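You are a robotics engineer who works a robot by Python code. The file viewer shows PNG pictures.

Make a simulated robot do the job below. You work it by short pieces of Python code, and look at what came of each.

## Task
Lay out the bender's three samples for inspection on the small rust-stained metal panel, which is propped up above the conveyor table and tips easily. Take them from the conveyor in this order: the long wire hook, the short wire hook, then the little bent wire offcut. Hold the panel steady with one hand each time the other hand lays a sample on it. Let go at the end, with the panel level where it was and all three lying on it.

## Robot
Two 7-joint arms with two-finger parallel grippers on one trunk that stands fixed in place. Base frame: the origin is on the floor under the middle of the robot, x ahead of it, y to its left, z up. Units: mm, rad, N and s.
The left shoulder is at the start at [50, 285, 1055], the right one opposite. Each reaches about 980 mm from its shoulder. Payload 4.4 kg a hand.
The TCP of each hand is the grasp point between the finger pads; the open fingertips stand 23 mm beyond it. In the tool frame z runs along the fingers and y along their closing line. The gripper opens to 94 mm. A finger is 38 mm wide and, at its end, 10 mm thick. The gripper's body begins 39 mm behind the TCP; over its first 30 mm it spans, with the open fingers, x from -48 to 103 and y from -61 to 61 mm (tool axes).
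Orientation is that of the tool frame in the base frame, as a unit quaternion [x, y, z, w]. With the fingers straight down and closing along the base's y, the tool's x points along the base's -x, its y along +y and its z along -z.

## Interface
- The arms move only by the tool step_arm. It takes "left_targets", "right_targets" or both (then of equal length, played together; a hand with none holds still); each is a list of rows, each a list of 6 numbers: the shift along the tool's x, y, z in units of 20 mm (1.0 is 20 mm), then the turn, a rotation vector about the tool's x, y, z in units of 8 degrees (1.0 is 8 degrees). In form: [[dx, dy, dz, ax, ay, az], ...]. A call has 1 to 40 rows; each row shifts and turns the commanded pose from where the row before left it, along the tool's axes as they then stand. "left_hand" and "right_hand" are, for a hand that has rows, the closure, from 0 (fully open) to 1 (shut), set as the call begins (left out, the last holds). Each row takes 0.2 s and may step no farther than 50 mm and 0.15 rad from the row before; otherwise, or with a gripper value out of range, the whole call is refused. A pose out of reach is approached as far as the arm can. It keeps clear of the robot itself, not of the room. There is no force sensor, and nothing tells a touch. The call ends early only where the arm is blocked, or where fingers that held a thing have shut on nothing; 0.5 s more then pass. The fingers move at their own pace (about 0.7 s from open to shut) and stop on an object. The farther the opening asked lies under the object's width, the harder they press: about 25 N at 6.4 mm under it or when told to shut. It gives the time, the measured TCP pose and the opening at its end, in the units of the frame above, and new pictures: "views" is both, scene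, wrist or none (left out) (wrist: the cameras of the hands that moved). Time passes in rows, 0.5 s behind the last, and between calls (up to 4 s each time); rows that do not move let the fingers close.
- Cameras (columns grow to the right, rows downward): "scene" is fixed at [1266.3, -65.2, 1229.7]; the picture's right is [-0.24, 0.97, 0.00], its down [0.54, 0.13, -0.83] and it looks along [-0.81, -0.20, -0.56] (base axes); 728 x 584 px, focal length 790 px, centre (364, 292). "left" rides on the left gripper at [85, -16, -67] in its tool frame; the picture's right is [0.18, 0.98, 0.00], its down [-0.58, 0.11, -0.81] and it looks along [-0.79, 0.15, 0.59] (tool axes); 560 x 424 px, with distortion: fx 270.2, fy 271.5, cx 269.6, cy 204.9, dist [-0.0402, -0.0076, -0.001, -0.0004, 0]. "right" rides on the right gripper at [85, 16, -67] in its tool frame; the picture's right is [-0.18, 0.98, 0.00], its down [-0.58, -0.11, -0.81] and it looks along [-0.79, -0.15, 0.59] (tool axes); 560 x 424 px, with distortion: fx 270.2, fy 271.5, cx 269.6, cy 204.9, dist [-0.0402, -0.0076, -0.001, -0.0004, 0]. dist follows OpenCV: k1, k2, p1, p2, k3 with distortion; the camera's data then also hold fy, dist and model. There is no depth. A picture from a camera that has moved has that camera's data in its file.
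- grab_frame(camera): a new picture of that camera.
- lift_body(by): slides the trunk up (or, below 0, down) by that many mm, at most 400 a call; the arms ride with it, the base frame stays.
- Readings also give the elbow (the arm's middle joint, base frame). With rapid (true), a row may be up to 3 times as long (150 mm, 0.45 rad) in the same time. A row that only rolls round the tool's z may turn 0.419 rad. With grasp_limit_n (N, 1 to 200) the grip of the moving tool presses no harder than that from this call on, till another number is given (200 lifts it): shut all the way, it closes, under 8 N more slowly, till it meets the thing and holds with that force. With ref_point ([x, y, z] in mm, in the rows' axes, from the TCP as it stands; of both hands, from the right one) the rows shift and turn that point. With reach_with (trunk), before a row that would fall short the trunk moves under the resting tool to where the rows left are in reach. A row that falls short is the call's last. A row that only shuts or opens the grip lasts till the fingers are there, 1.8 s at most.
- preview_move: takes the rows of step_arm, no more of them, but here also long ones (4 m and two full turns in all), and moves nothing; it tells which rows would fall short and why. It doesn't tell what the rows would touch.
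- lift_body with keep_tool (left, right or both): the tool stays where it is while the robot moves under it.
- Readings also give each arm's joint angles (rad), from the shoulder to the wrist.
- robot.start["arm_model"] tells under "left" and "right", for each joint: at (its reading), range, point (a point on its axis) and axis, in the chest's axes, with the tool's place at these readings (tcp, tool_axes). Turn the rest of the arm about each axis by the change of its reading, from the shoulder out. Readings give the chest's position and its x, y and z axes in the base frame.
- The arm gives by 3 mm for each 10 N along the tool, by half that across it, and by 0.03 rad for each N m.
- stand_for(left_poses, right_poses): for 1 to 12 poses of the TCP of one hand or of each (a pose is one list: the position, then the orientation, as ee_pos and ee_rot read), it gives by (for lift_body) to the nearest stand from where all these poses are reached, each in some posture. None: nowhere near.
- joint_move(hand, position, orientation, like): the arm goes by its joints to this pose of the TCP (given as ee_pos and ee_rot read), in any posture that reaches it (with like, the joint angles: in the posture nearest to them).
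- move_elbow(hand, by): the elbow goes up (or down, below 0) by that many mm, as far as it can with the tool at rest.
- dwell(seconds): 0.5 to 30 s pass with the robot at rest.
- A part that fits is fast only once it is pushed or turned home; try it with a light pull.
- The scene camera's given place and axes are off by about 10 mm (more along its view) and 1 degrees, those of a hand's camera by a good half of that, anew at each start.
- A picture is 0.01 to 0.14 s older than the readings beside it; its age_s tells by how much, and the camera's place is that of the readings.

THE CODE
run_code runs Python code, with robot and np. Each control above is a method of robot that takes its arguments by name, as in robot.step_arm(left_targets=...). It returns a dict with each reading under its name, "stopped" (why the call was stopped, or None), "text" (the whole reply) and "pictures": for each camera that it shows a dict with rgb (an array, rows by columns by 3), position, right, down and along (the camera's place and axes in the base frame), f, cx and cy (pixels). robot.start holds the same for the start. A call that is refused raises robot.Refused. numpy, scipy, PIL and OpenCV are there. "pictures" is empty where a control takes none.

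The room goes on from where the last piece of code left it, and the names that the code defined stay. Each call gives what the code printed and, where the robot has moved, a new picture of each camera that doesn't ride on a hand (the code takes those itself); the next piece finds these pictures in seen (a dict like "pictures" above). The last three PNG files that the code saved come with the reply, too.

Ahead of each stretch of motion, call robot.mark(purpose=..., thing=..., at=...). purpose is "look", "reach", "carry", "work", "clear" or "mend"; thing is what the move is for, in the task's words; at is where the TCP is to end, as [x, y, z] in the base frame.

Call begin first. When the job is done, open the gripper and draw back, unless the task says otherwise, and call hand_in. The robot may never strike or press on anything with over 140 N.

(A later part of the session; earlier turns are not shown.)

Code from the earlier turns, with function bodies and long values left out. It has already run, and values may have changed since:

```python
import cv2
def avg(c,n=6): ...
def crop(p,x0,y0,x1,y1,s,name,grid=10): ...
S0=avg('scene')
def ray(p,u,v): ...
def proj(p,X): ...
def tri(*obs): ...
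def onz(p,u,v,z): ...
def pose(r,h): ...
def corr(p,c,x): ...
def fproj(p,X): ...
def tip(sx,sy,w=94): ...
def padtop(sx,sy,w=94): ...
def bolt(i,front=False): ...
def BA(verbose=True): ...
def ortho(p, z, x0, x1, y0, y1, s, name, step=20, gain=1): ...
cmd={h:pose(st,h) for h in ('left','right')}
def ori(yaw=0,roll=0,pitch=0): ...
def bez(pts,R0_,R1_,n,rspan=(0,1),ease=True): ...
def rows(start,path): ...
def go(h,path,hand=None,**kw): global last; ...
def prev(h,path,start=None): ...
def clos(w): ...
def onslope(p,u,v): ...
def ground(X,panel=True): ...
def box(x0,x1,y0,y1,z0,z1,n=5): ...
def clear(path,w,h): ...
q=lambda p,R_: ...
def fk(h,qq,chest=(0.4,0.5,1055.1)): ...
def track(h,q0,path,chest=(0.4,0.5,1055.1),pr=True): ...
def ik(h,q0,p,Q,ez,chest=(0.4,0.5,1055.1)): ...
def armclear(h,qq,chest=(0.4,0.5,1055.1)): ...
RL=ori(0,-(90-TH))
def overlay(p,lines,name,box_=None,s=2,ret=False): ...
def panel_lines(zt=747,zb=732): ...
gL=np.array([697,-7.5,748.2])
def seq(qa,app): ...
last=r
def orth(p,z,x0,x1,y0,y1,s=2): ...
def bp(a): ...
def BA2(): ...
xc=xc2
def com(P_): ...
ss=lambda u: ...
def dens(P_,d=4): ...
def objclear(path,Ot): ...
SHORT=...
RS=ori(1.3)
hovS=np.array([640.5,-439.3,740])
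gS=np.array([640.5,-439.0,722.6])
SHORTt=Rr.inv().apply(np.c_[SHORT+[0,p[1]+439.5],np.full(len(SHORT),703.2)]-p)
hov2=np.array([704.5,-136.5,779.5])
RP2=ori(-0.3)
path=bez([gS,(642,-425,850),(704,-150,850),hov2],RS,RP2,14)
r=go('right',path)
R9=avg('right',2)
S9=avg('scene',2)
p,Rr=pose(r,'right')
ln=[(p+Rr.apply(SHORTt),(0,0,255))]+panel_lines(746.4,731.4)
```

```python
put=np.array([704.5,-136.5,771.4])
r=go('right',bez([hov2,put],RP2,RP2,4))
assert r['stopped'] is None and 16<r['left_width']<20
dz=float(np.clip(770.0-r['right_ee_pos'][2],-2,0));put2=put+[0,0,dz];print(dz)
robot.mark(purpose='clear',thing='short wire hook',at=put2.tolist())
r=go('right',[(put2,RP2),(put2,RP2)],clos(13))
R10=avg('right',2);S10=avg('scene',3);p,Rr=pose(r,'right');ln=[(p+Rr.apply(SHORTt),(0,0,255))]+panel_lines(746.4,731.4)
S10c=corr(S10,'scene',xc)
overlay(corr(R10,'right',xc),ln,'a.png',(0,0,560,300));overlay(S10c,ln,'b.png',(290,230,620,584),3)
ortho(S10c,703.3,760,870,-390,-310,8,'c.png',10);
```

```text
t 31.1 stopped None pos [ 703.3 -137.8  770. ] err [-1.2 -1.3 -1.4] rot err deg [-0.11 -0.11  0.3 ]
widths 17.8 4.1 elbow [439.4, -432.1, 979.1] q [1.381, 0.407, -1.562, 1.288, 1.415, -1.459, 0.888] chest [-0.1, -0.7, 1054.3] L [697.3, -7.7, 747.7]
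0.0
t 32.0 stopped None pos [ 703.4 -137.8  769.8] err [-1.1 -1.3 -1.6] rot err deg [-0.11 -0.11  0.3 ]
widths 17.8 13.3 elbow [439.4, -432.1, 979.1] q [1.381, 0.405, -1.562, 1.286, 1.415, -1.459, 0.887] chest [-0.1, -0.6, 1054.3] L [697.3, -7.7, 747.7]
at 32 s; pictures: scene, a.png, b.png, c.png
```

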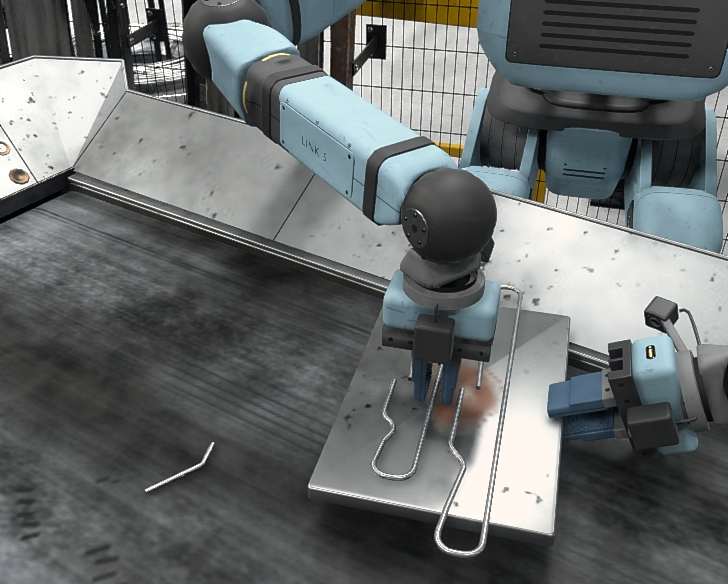

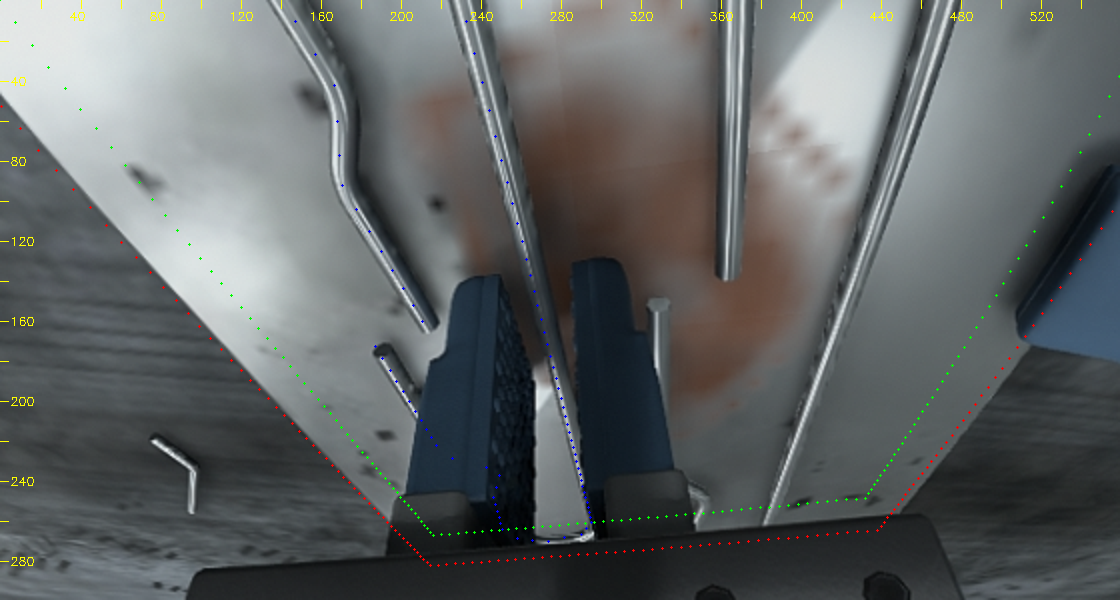

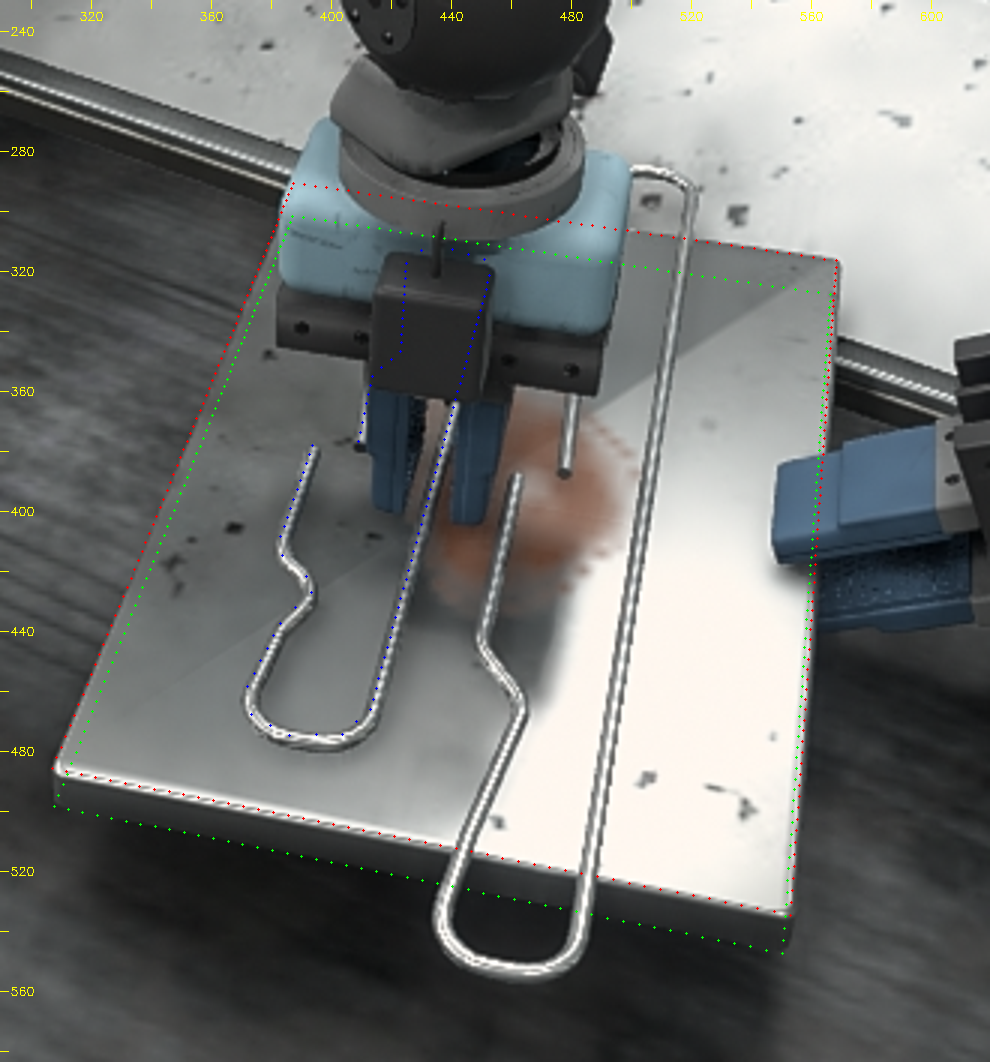

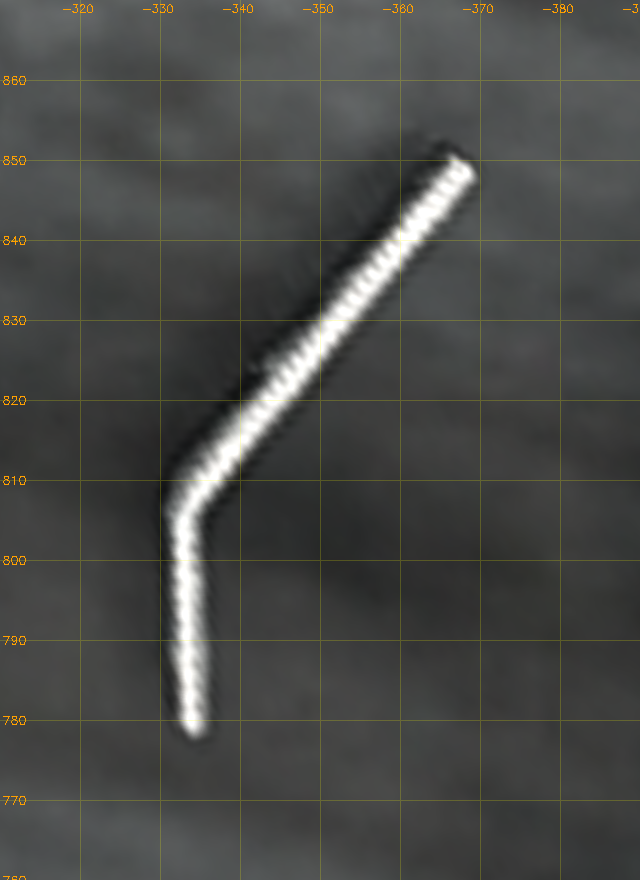

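```python
OFF=np.array([(779.5,-333.8),(806.6,-332.8),(849.6,-368)])
RO=ori(-39.5);hovO=np.array([824.3,-347.3,740])
path=bez([cmd['right'][0],(704.5,-136.5,845),(765,-255,815),(824.3,-347.3,800),hovO],RP2,RO,14,rspan=(.1,.88))
rr=np.array(rows(cmd['right'],path));print(np.linalg.norm(rr[:,:3],axis=1).max()*20,np.linalg.norm(rr[:,3:],axis=1).max()*8,[k[0].round().tolist() for k in path[:4]],clear(path,13,'right'))
tx=robot.preview_move(right_targets=rows(cmd['right'],path+[(hovO-[0,0,17],RO)]))['text'];print(tx)
track('right',last['right_joint angles'],path+[(hovO-[0,0,17],RO)])
assert tx.startswith('every row')
robot.mark(purpose='reach',thing='little bent wire offcut',at=[824.3,-347.3,723.3])
r=go('right',path)
R11=avg('right',2);R11c=corr(R11,'right',xc)
overlay(R11c,[(np.c_[OFF,np.full(3,703.2)],(255,0,0))],'a.png',(0,0,560,300),2)
ortho(R11c,703.2,760,870,-390,-310,8,'b.png',10);
```

```text
31.51233921300475 5.347985347985358 [[705.0, -137.0, 776.0], [706.0, -139.0, 787.0], [711.0, -149.0, 802.0], [721.0, -168.0, 812.0]] [(6, 68), (17, 79), (32, 94), (42, 104), (46, 108), (45, 107), (85, 104), (79, 97), (70, 94), (59, 121), (45, 107), (30, 92), (18, 80), (14, 76)]
every row is in reach
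[1.34, 0.37, -1.51, 0.6, 1.47, -1.38, 0.92] elbow [ 438.2 -418.8  963.8] wrist [ 824.3 -347.3  885. ] err 0.0
t 35.1 stopped None pos [ 824.3 -347.   739.6] err [ 0.   0.3 -0.4] rot err deg [-0.15 -0.07  0.35]
widths 17.8 13.3 elbow [436.0, -426.3, 969.3] q [1.349, 0.389, -1.485, 0.641, 1.445, -1.407, 0.937] chest [0.3, 0.3, 1055.7] L [697.3, -7.7, 747.7]
at 35 s; pictures: scene, a.png, b.png
```

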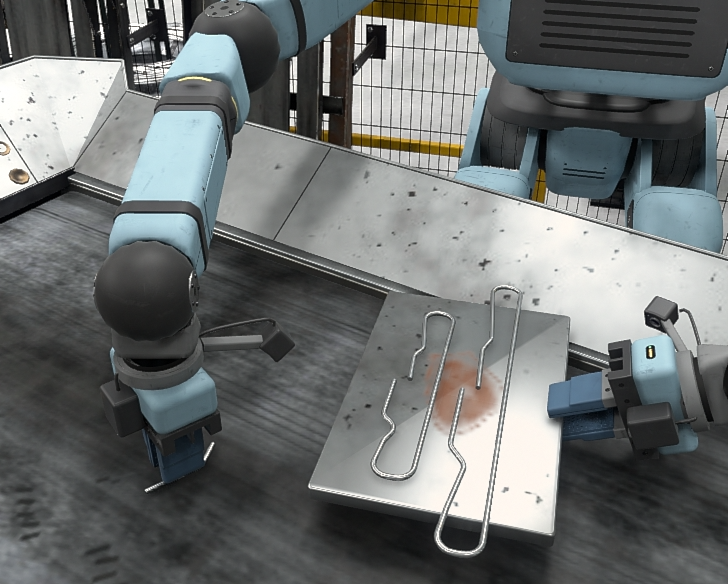

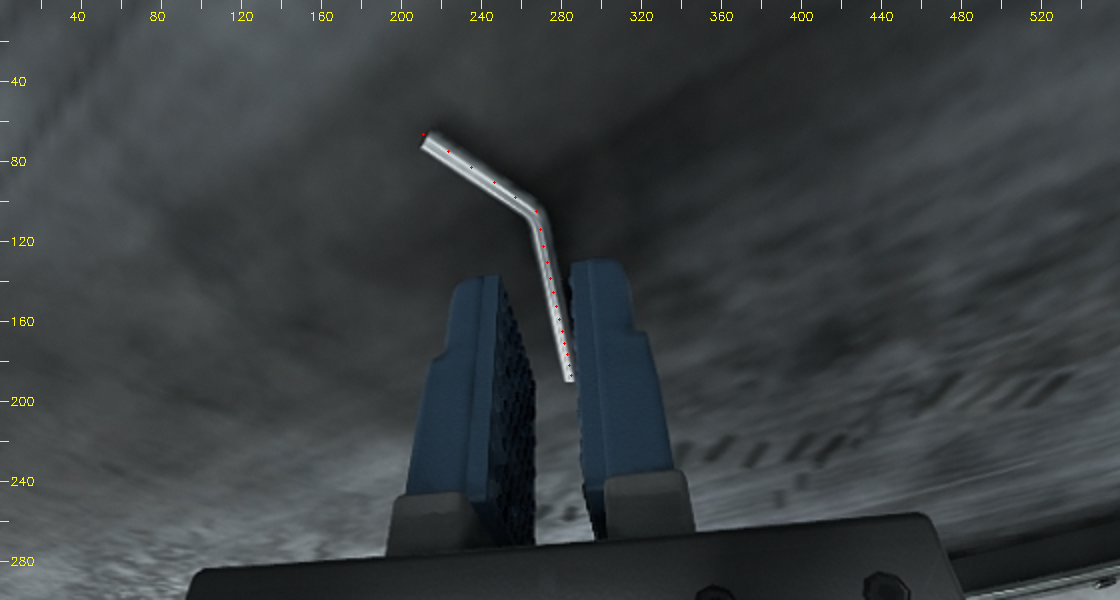

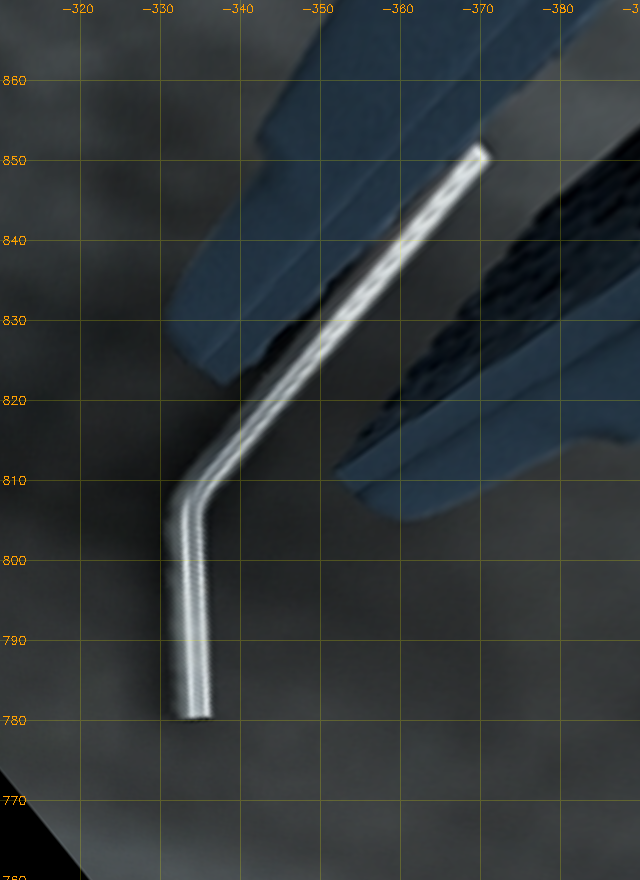

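```python
gO=np.array([824.5,-347.6,723.5])
r=go('right',bez([hovO,gO],RO,RO,4))
assert r['stopped'] is None
dz=float(np.clip(723.4-r['right_ee_pos'][2],-1.5,0));gO=gO+[0,0,dz];print(dz)
r=go('right',[(gO,RO)]*(2 if dz<0 else 1),1.0)
p,Rr=pose(r,'right');OFFt=Rr.inv().apply(np.c_[OFF,np.full(3,703.2)]-p);OFFt[:,1]-=OFFt[1:,1].mean();zgO=p[2];print(OFFt)
R12=avg('right',2);S12=avg('scene',3);S12c=corr(S12,'scene',xc)
overlay(corr(R12,'right',xc),[(p+Rr.apply(OFFt),(255,0,0))],'a.png',(150,40,400,290),3)
ortho(S12c,749.3,500,900,-240,0,3,'b.png');
```

```text
t 36.3 stopped None pos [ 822.9 -349.7  722.8] err [-1.6 -2.1 -0.7] rot err deg [-0.29 -0.14  0.35]
widths 17.8 13.3 elbow [438.0, -420.6, 966.8] q [1.344, 0.377, -1.531, 0.609, 1.482, -1.374, 0.922] chest [-0.3, 0.4, 1053.1] L [697.3, -7.7, 747.7]
0.0
t 36.8 stopped None pos [ 823.  -349.6  722.9] err [-1.5 -2.  -0.6] rot err deg [-0.29 -0.14  0.35]
widths 17.8 4.2 elbow [438.0, -420.6, 966.8] q [1.344, 0.377, -1.531, 0.609, 1.48, -1.372, 0.922] chest [-0.3, 0.4, 1053.1] L [697.3, -7.7, 747.7]
[[ 43.8 -17.8  19.5]
 [ 23.4   0.1  19.6]
 [-32.1  -0.1  19.9]]
at 37 s; pictures: scene, a.png, b.png
```

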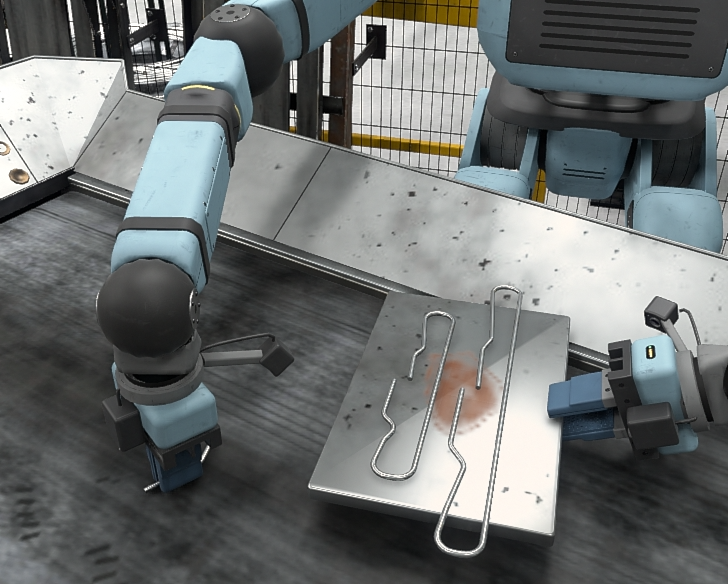

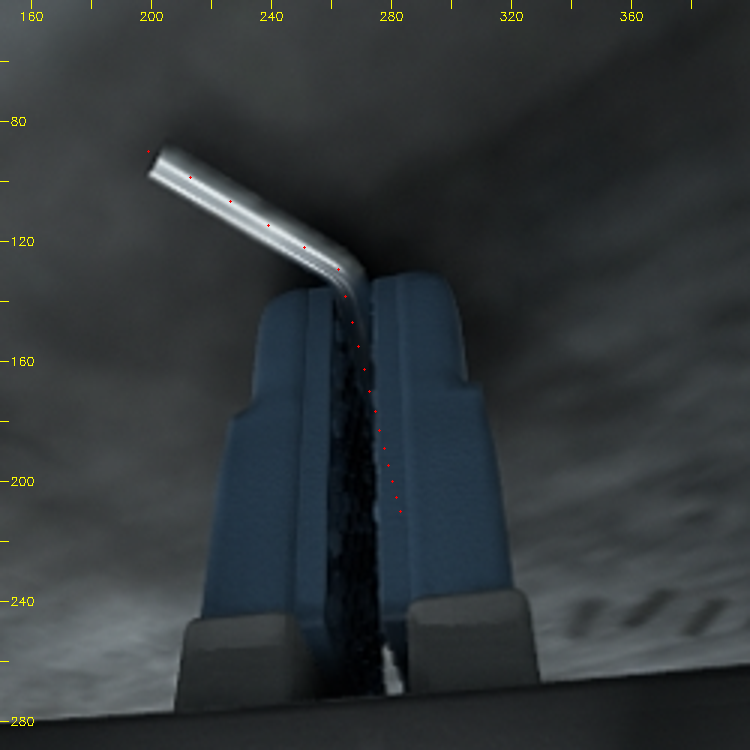

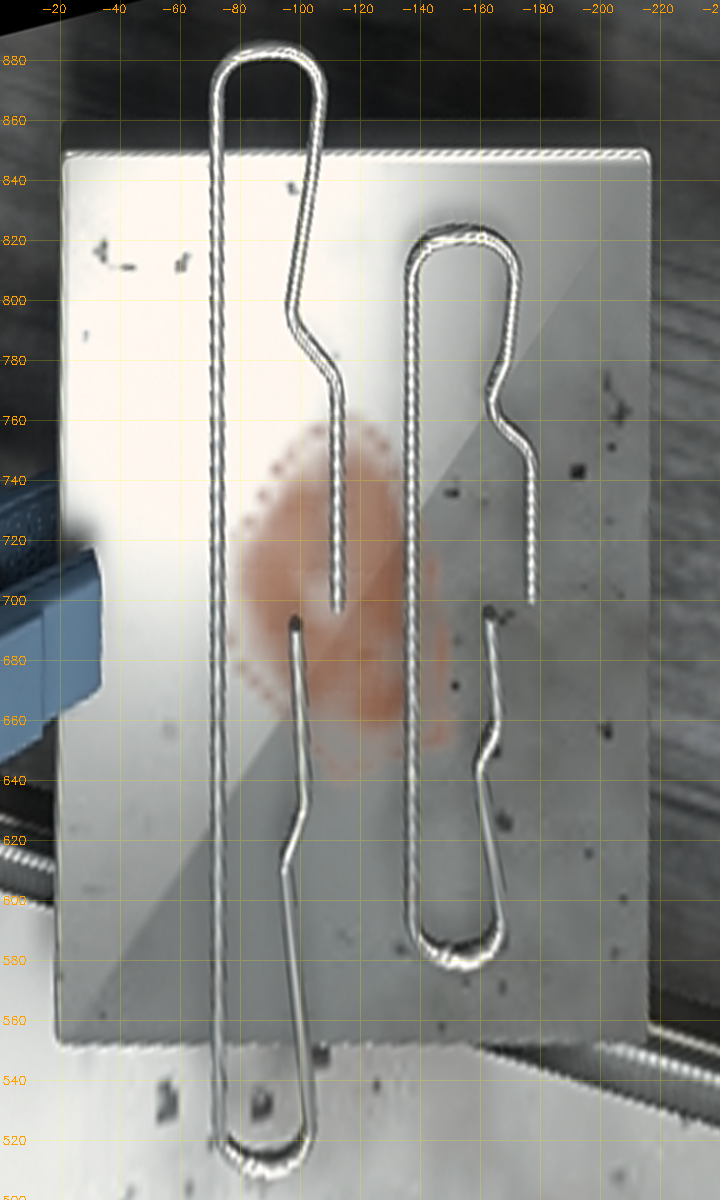

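```python
RP3=ori(-13);hov3=np.array([661,-192,779.])
path=bez([gO,(820,-343,835),(663,-195,835),hov3],RO,RP3,12,rspan=(.1,.85))
print(objclear(path,OFFt),clear(path,5,'right'));tx=robot.preview_move(right_targets=rows(cmd['right'],path))['text'];print(tx);assert tx.startswith('every row')
robot.mark(purpose='carry',thing='little bent wire offcut',at=[661,-192,769.5])
r=go('right',path)
R13=avg('right',2);S13=avg('scene',2);p,Rr=pose(r,'right');ln=[(p+Rr.apply(OFFt),(0,0,255))]+panel_lines(746.4,731.4)
overlay(corr(R13,'right',xc),ln,'a.png',(0,0,560,300));overlay(corr(S13,'scene',xc),ln,'b.png',(290,230,620,584),3)
```

```text
[3, 19, 39, 60, 76, 86, 90, 89, 39, 28, 15, 10] [(3, 65), (18, 80), (39, 101), (59, 121), (75, 100), (85, 104), (89, 108), (44, 106), (38, 100), (27, 89), (14, 76), (9, 71)]
every row is in reach
t 39.6 stopped None pos [ 658.6 -193.6  777.6] err [-2.4 -1.6 -1.4] rot err deg [0.01 0.11 0.14]
widths 17.8 3.9 elbow [403.4, -499.2, 984.9] q [1.375, 0.583, -1.557, 1.501, 1.414, -1.466, 1.15] chest [0.6, 1.5, 1055.1] L [697.3, -7.7, 747.7]
at 40 s; pictures: scene, a.png, b.png
```

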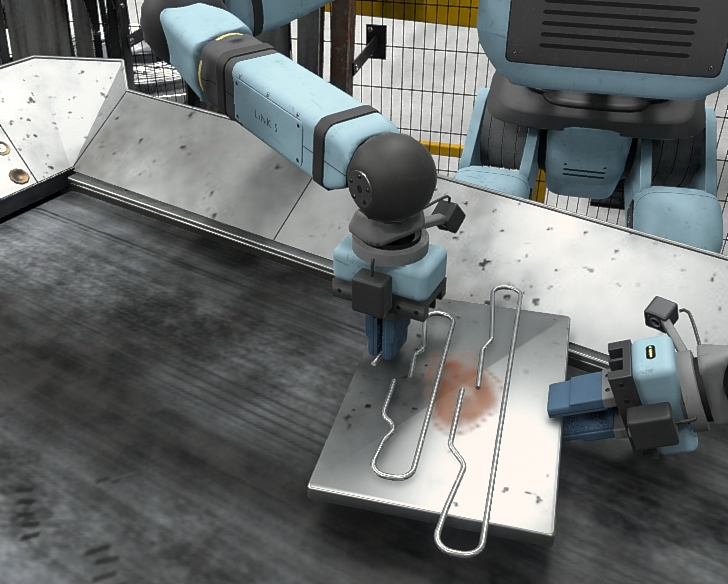

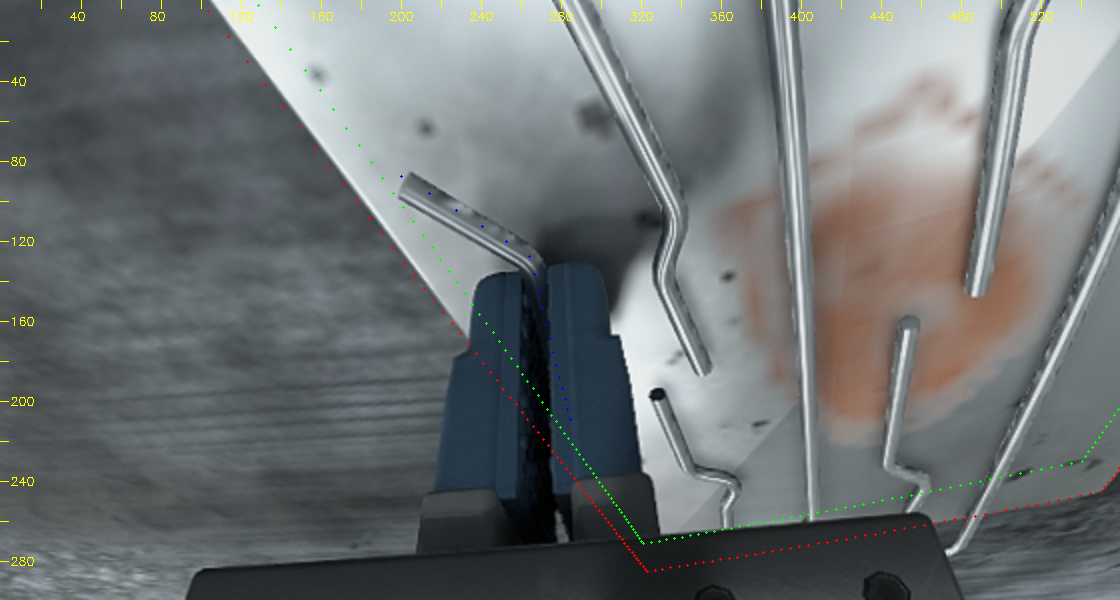

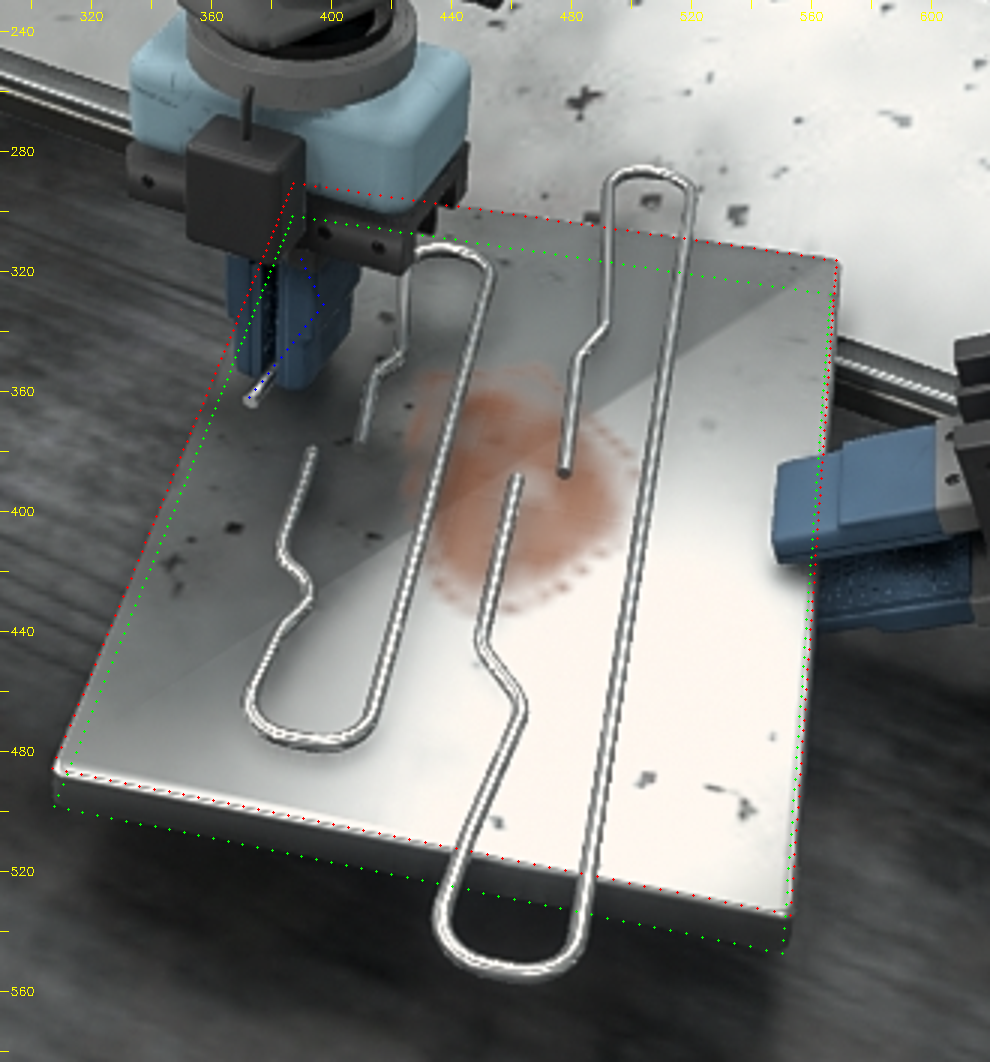

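```python
put=np.array([662,-190.5,771.2])
r=go('right',bez([hov3,put],RP3,RP3,4))
assert r['stopped'] is None and 16<r['left_width']<20
dz=float(np.clip(769.8-r['right_ee_pos'][2],-2,0));put2=put+[0,0,dz];print(dz)
endR=np.array([590,-300,880.])
robot.mark(purpose='clear',thing='little bent wire offcut',at=endR.tolist())
r=go('right',[(put2,RP3),(put2,RP3)],clos(13))
assert r['right_width']>11
R14=avg('right',2);crop(R14,0,0,560,300,2,'a.png',20)
r=go('right',bez([put2,put2+[0,0,85],endR],RP3,RP3,9))
S14=avg('scene',3);S14c=corr(S14,'scene',xc);overlay(S14c,panel_lines(746.4,731.4),'b.png',(290,260,620,584),3)
ortho(S14c,749.3,500,900,-240,0,3,'c.png');
```

```text
t 40.6 stopped None pos [ 660.3 -191.7  769.7] err [-1.7 -1.2 -1.5] rot err deg [-0.1   0.13  0.14]
widths 17.8 3.9 elbow [406.0, -499.0, 979.9] q [1.367, 0.574, -1.559, 1.489, 1.408, -1.459, 1.148] chest [0.6, 1.5, 1055.1] L [697.3, -7.7, 747.6]
0.0
t 41.3 stopped None pos [ 660.3 -191.6  769.6] err [-1.7 -1.1 -1.6] rot err deg [-0.58 -0.05  0.03]
widths 17.8 13.1 elbow [406.5, -493.8, 980.3] q [1.368, 0.571, -1.562, 1.489, 1.401, -1.463, 1.152] chest [0.6, 1.5, 1055.1] L [697.3, -7.7, 747.7]
t 43.4 stopped None pos [ 590.1 -300.2  879.9] err [ 0.1 -0.2 -0.1] rot err deg [-0.48 -0.18  0.03]
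widths 17.8 13.1 elbow [329.0, -600.0, 1034.0] q [1.497, 0.899, -1.504, 1.806, 1.522, -1.595, 1.129] chest [0.1, 1.6, 1052.1] L [697.3, -7.7, 747.7]
at 43 s; pictures: scene, a.png, b.png, c.png
```

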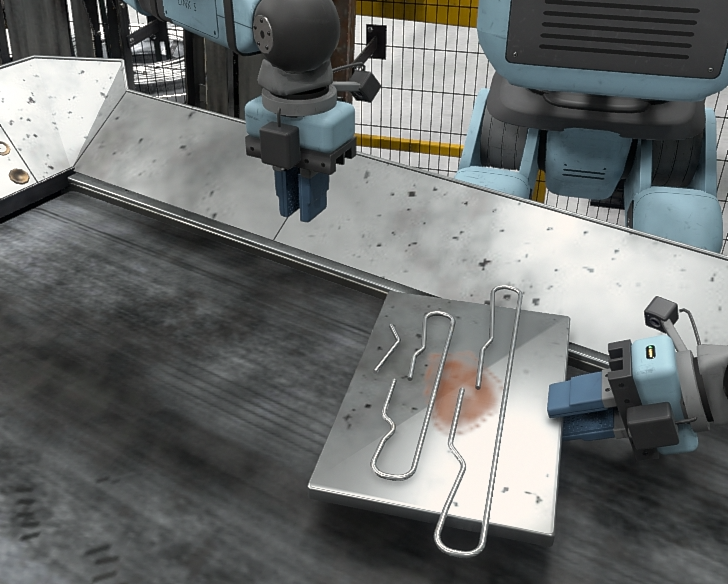

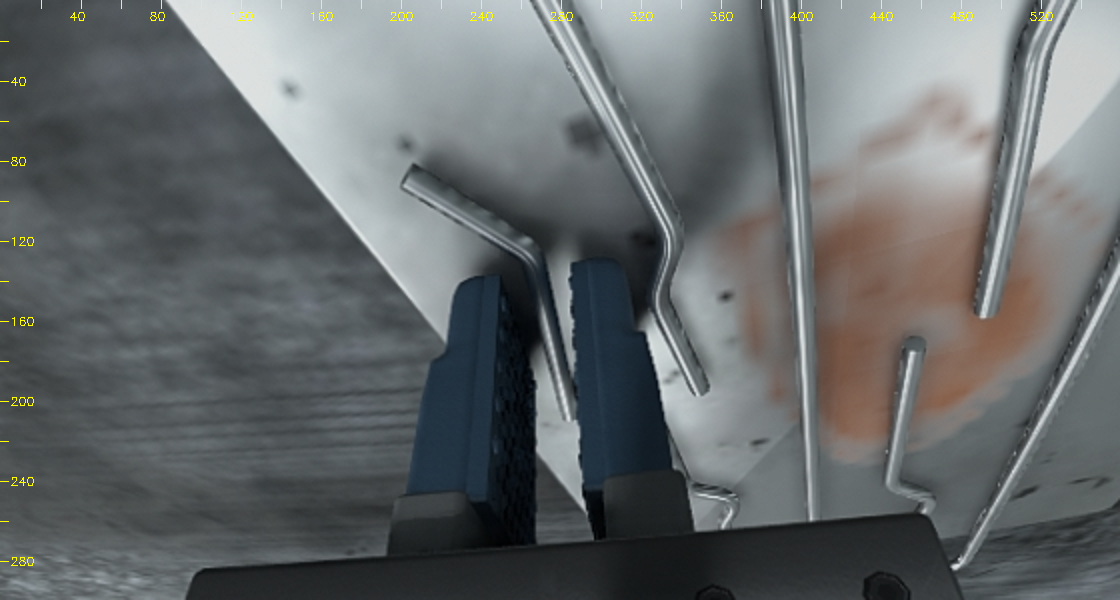

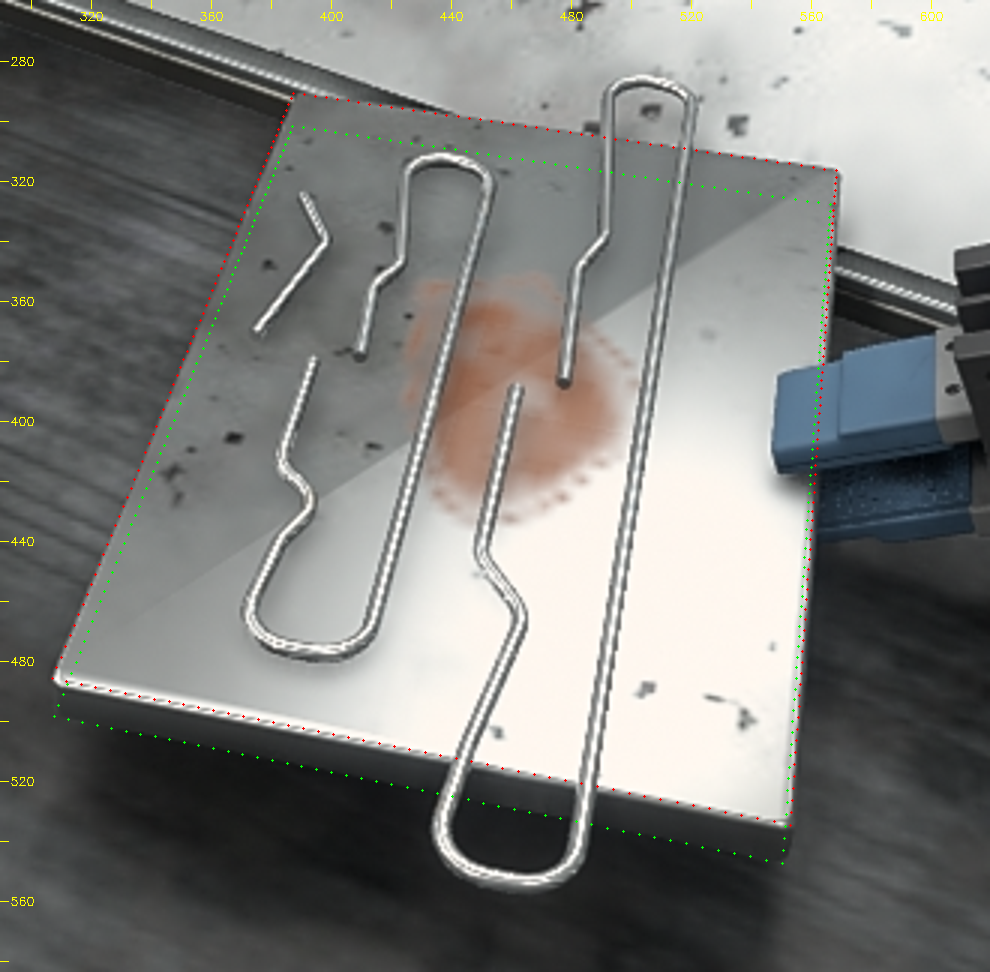

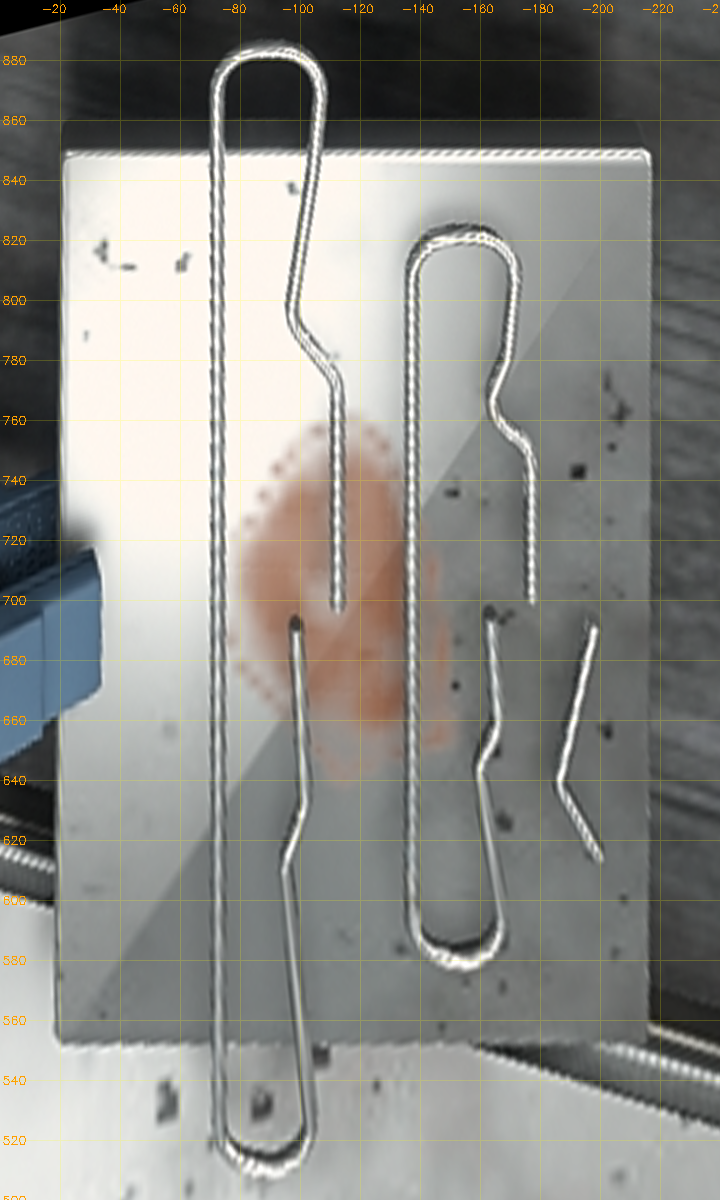

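```python
endL=np.array([650,90,880.])
robot.mark(purpose='clear',thing='rust-stained metal panel',at=endL.tolist())
r=go('left',[cmd['left']],clos(38))
S15=avg('scene',3);L15=avg('left',2);S15c=corr(S15,'scene',xc)
overlay(S15c,panel_lines(746.4,731.4),'a.png',(290,260,728,584),3);overlay(corr(L15,'left',xc),panel_lines(747.4,732.4),'b.png')
```

```text
t 44.0 stopped None pos [697.1  -7.7 747.7] err [ 0.1 -0.2 -0.5] rot err deg [0.07 0.16 0.04]
widths 37.6 13.1 elbow [423.0, 419.1, 909.8] q [1.196, 0.367, -1.525, 1.178, 2.429, -0.73, 0.171] chest [0.2, 1.7, 1052.1] L [697.1, -7.7, 747.7]
at 44 s; pictures: scene, a.png, b.png
```

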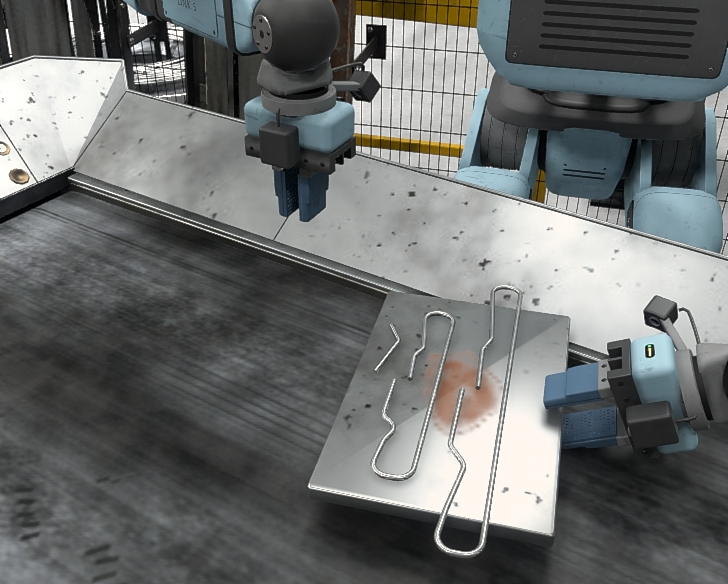

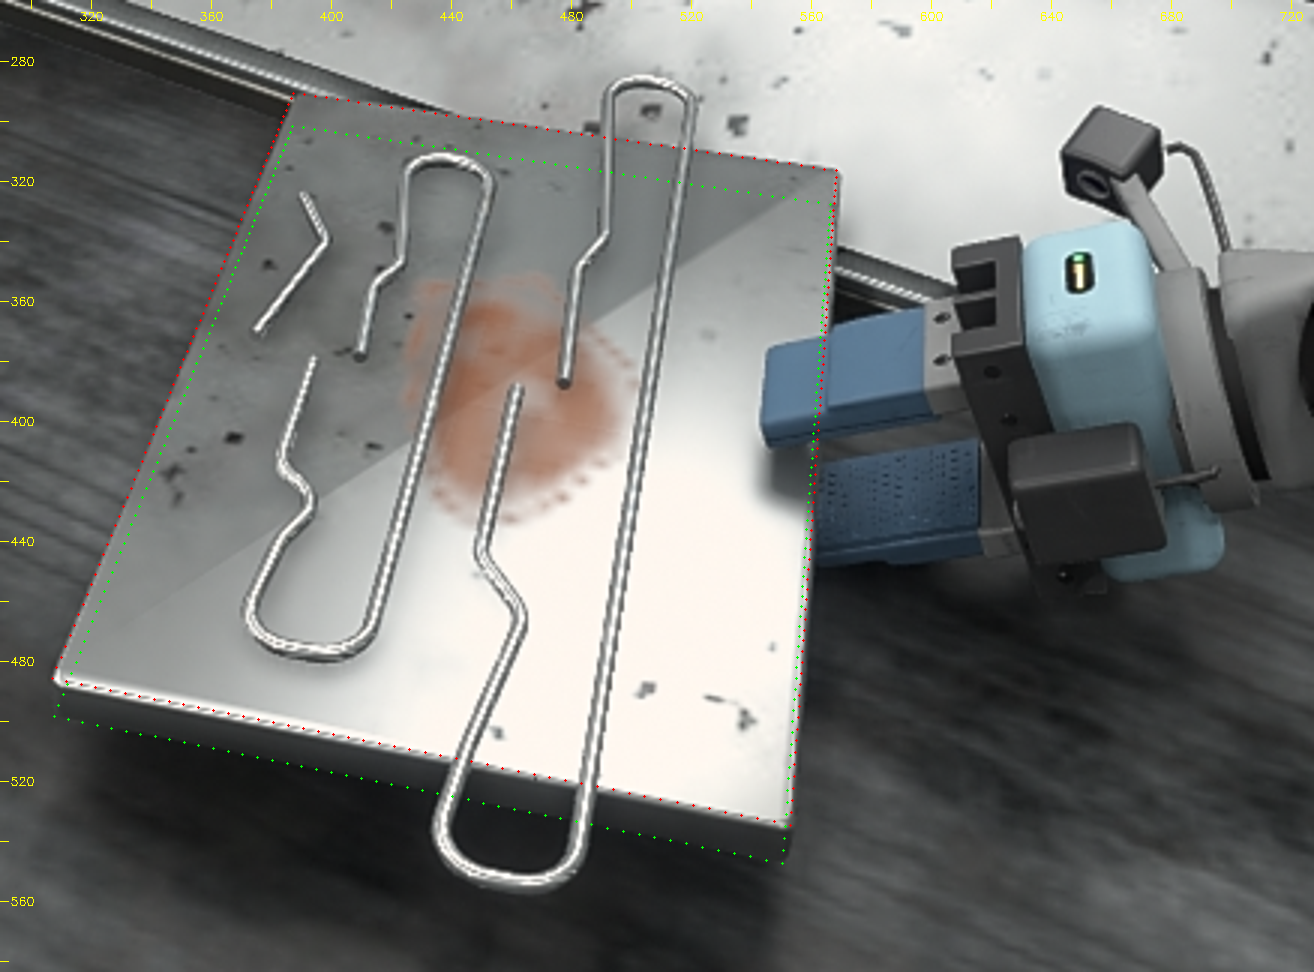

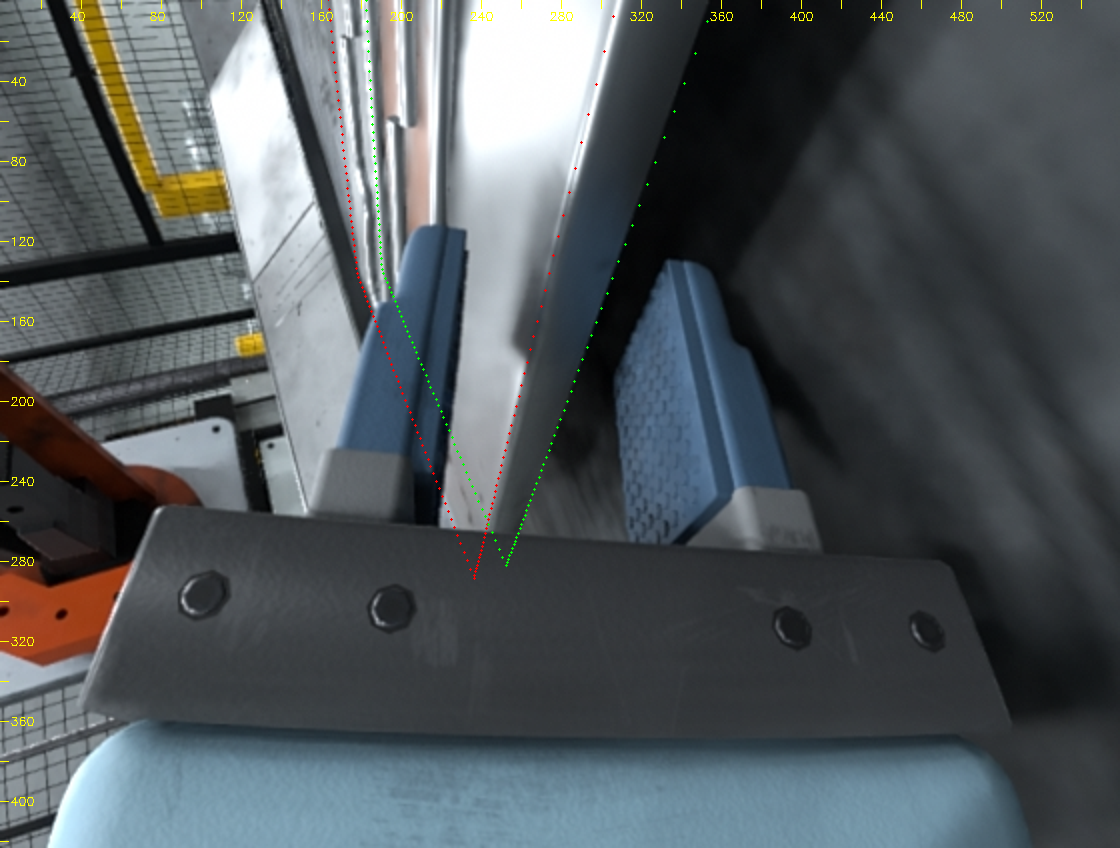

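```python
mid=np.array([695,55,786.])
path=bez([gL,gL+[0,40,18.6],mid],RL,RL,5);print(clear(path,38,'left'),clear([(mid,RL)],94,'left'))
r=go('left',path)
assert r['stopped'] is None
path=bez([mid,(688,85,815),endL],RL,RL,6)
r=go('left',path,0.0,right_targets=[[0]*6]*6,right_hand=0.0)
S16=avg('scene',4);S16c=corr(S16,'scene',xc);R16=avg('right',2)
overlay(S16c,panel_lines(746.4,731.4),'a.png',(290,260,620,584),3);crop(R16,0,0,560,424,2,'b.png',20)
g_=lambda p:cv2.cvtColor(p['rgb'],cv2.COLOR_RGB2GRAY)
pts=np.float32([(368,405.5),(505.5,489),(538,499),(347,418),(310,487),(553,534),(569,317)])
n,s_,e=cv2.calcOpticalFlowPyrLK(g_(S0),g_(S16),pts,None,winSize=(11,11),maxLevel=0);print('panel marks shift px',(n-pts).round(2).tolist())
```

```text
[(10, 21), (19, 29), (30, 40), (40, 51), (45, 56)] [(20, 56)]
t 45.5 stopped None pos [694.2  55.  786.1] err [-0.8  0.   0.1] rot err deg [0.07 0.16 0.04]
widths 37.6 13.1 elbow [406.0, 470.1, 929.5] q [1.232, 0.503, -1.506, 1.288, 2.438, -0.777, 0.199] chest [0.8, 0.5, 1053.1] L [694.2, 55.0, 786.1]
t 47.1 stopped None pos [650.7  89.3 879.9] err [ 0.7 -0.7 -0.1] rot err deg [0.07 0.06 0.1 ]
widths 93.7 93.7 elbow [383.9, 532.7, 984.3] q [1.363, 0.675, -1.522, 1.557, 2.416, -0.749, 0.377] chest [0.4, 0.1, 1055.0] L [650.7, 89.3, 879.9]
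panel marks shift px [[-0.6100000143051147, -0.05999999865889549], [-0.9300000071525574, 0.2199999988079071], [-0.9200000166893005, 0.28999999165534973], [-0.6899999976158142, -0.15000000596046448], [-0.8999999761581421, -0.27000001072883606], [-1.1399999856948853, 0.23000000417232513], [-0.6899999976158142, 0.6600000262260437]]
at 47 s; pictures: scene, a.png, b.png
```

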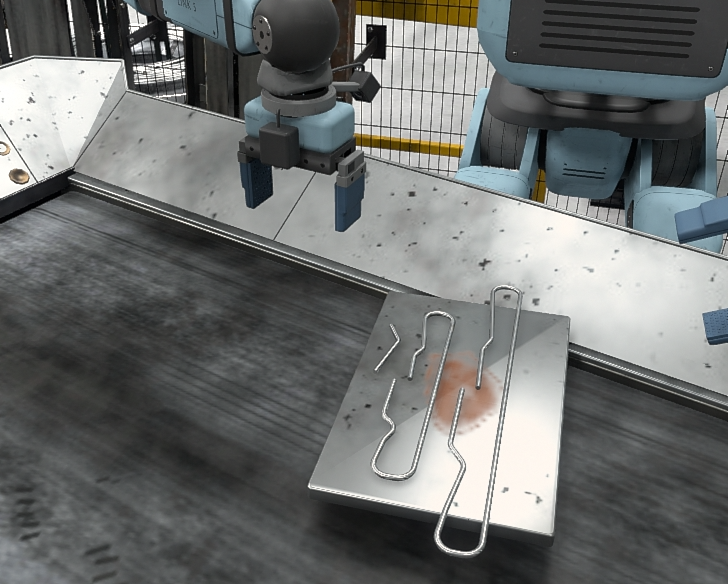

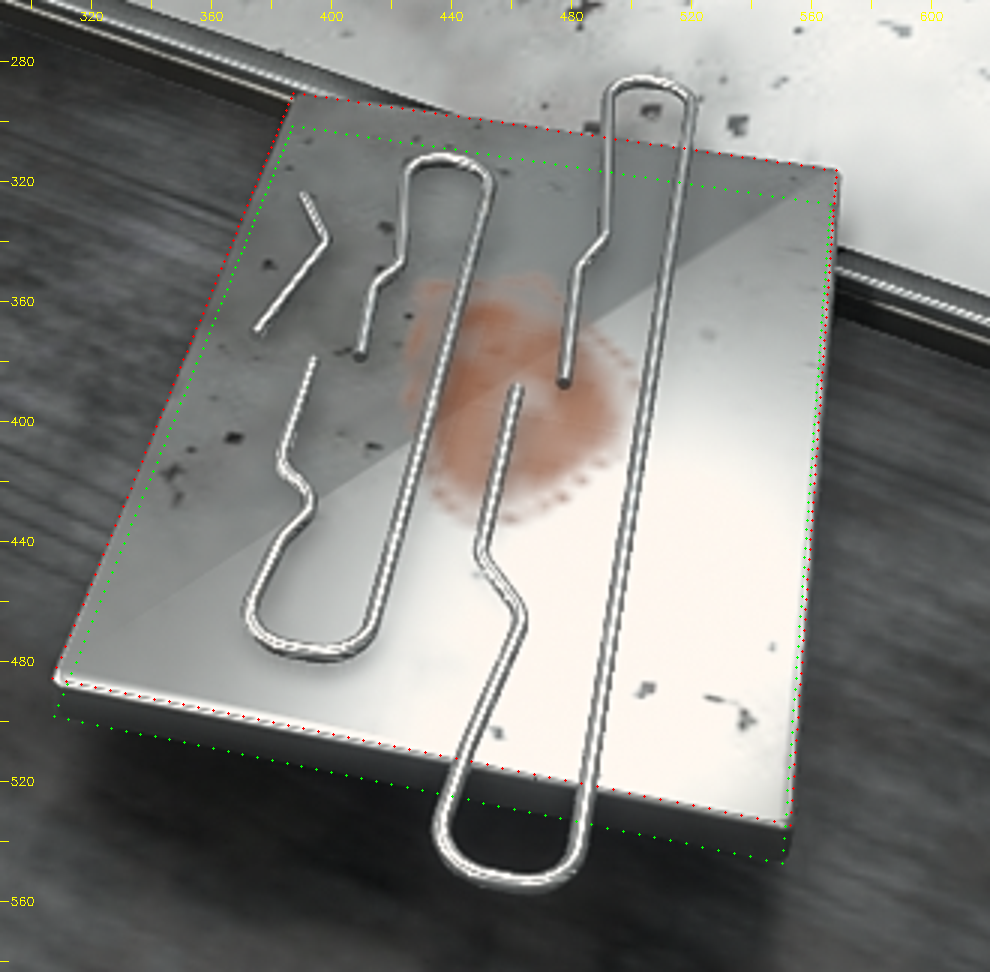

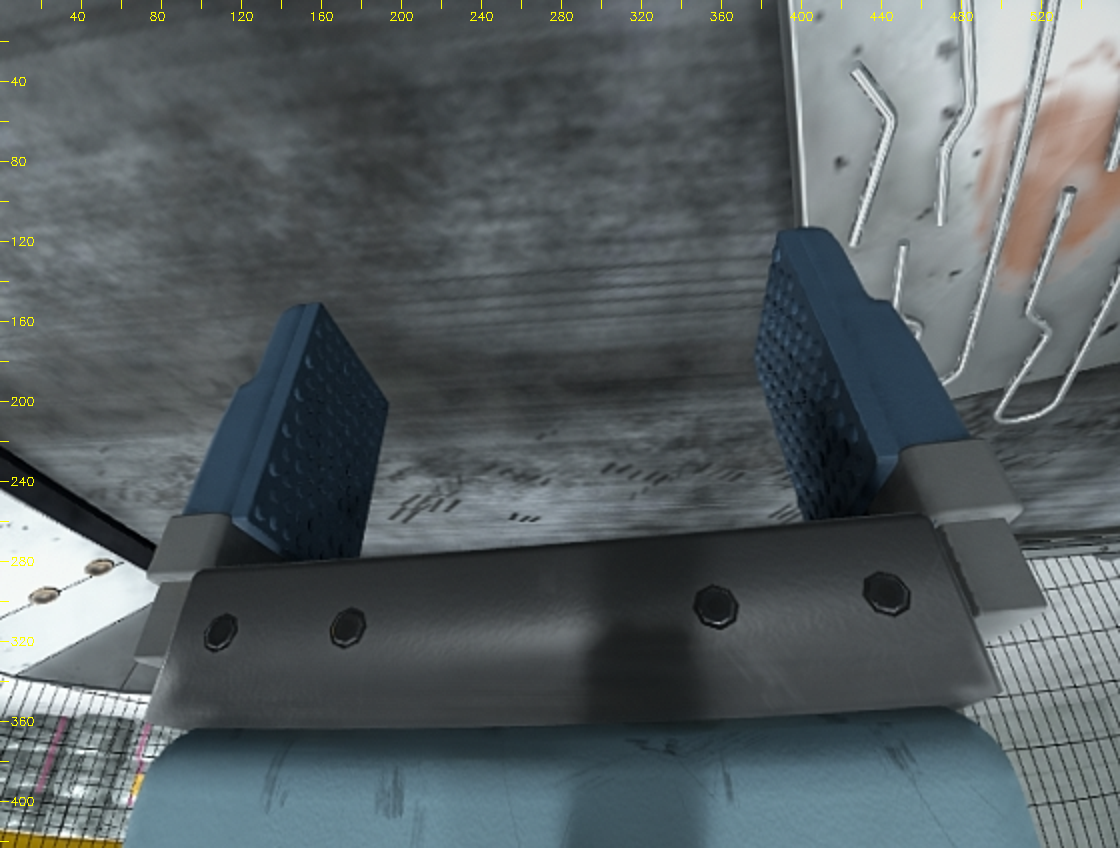

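Request:
hand_in()

```text
Handed in.
```

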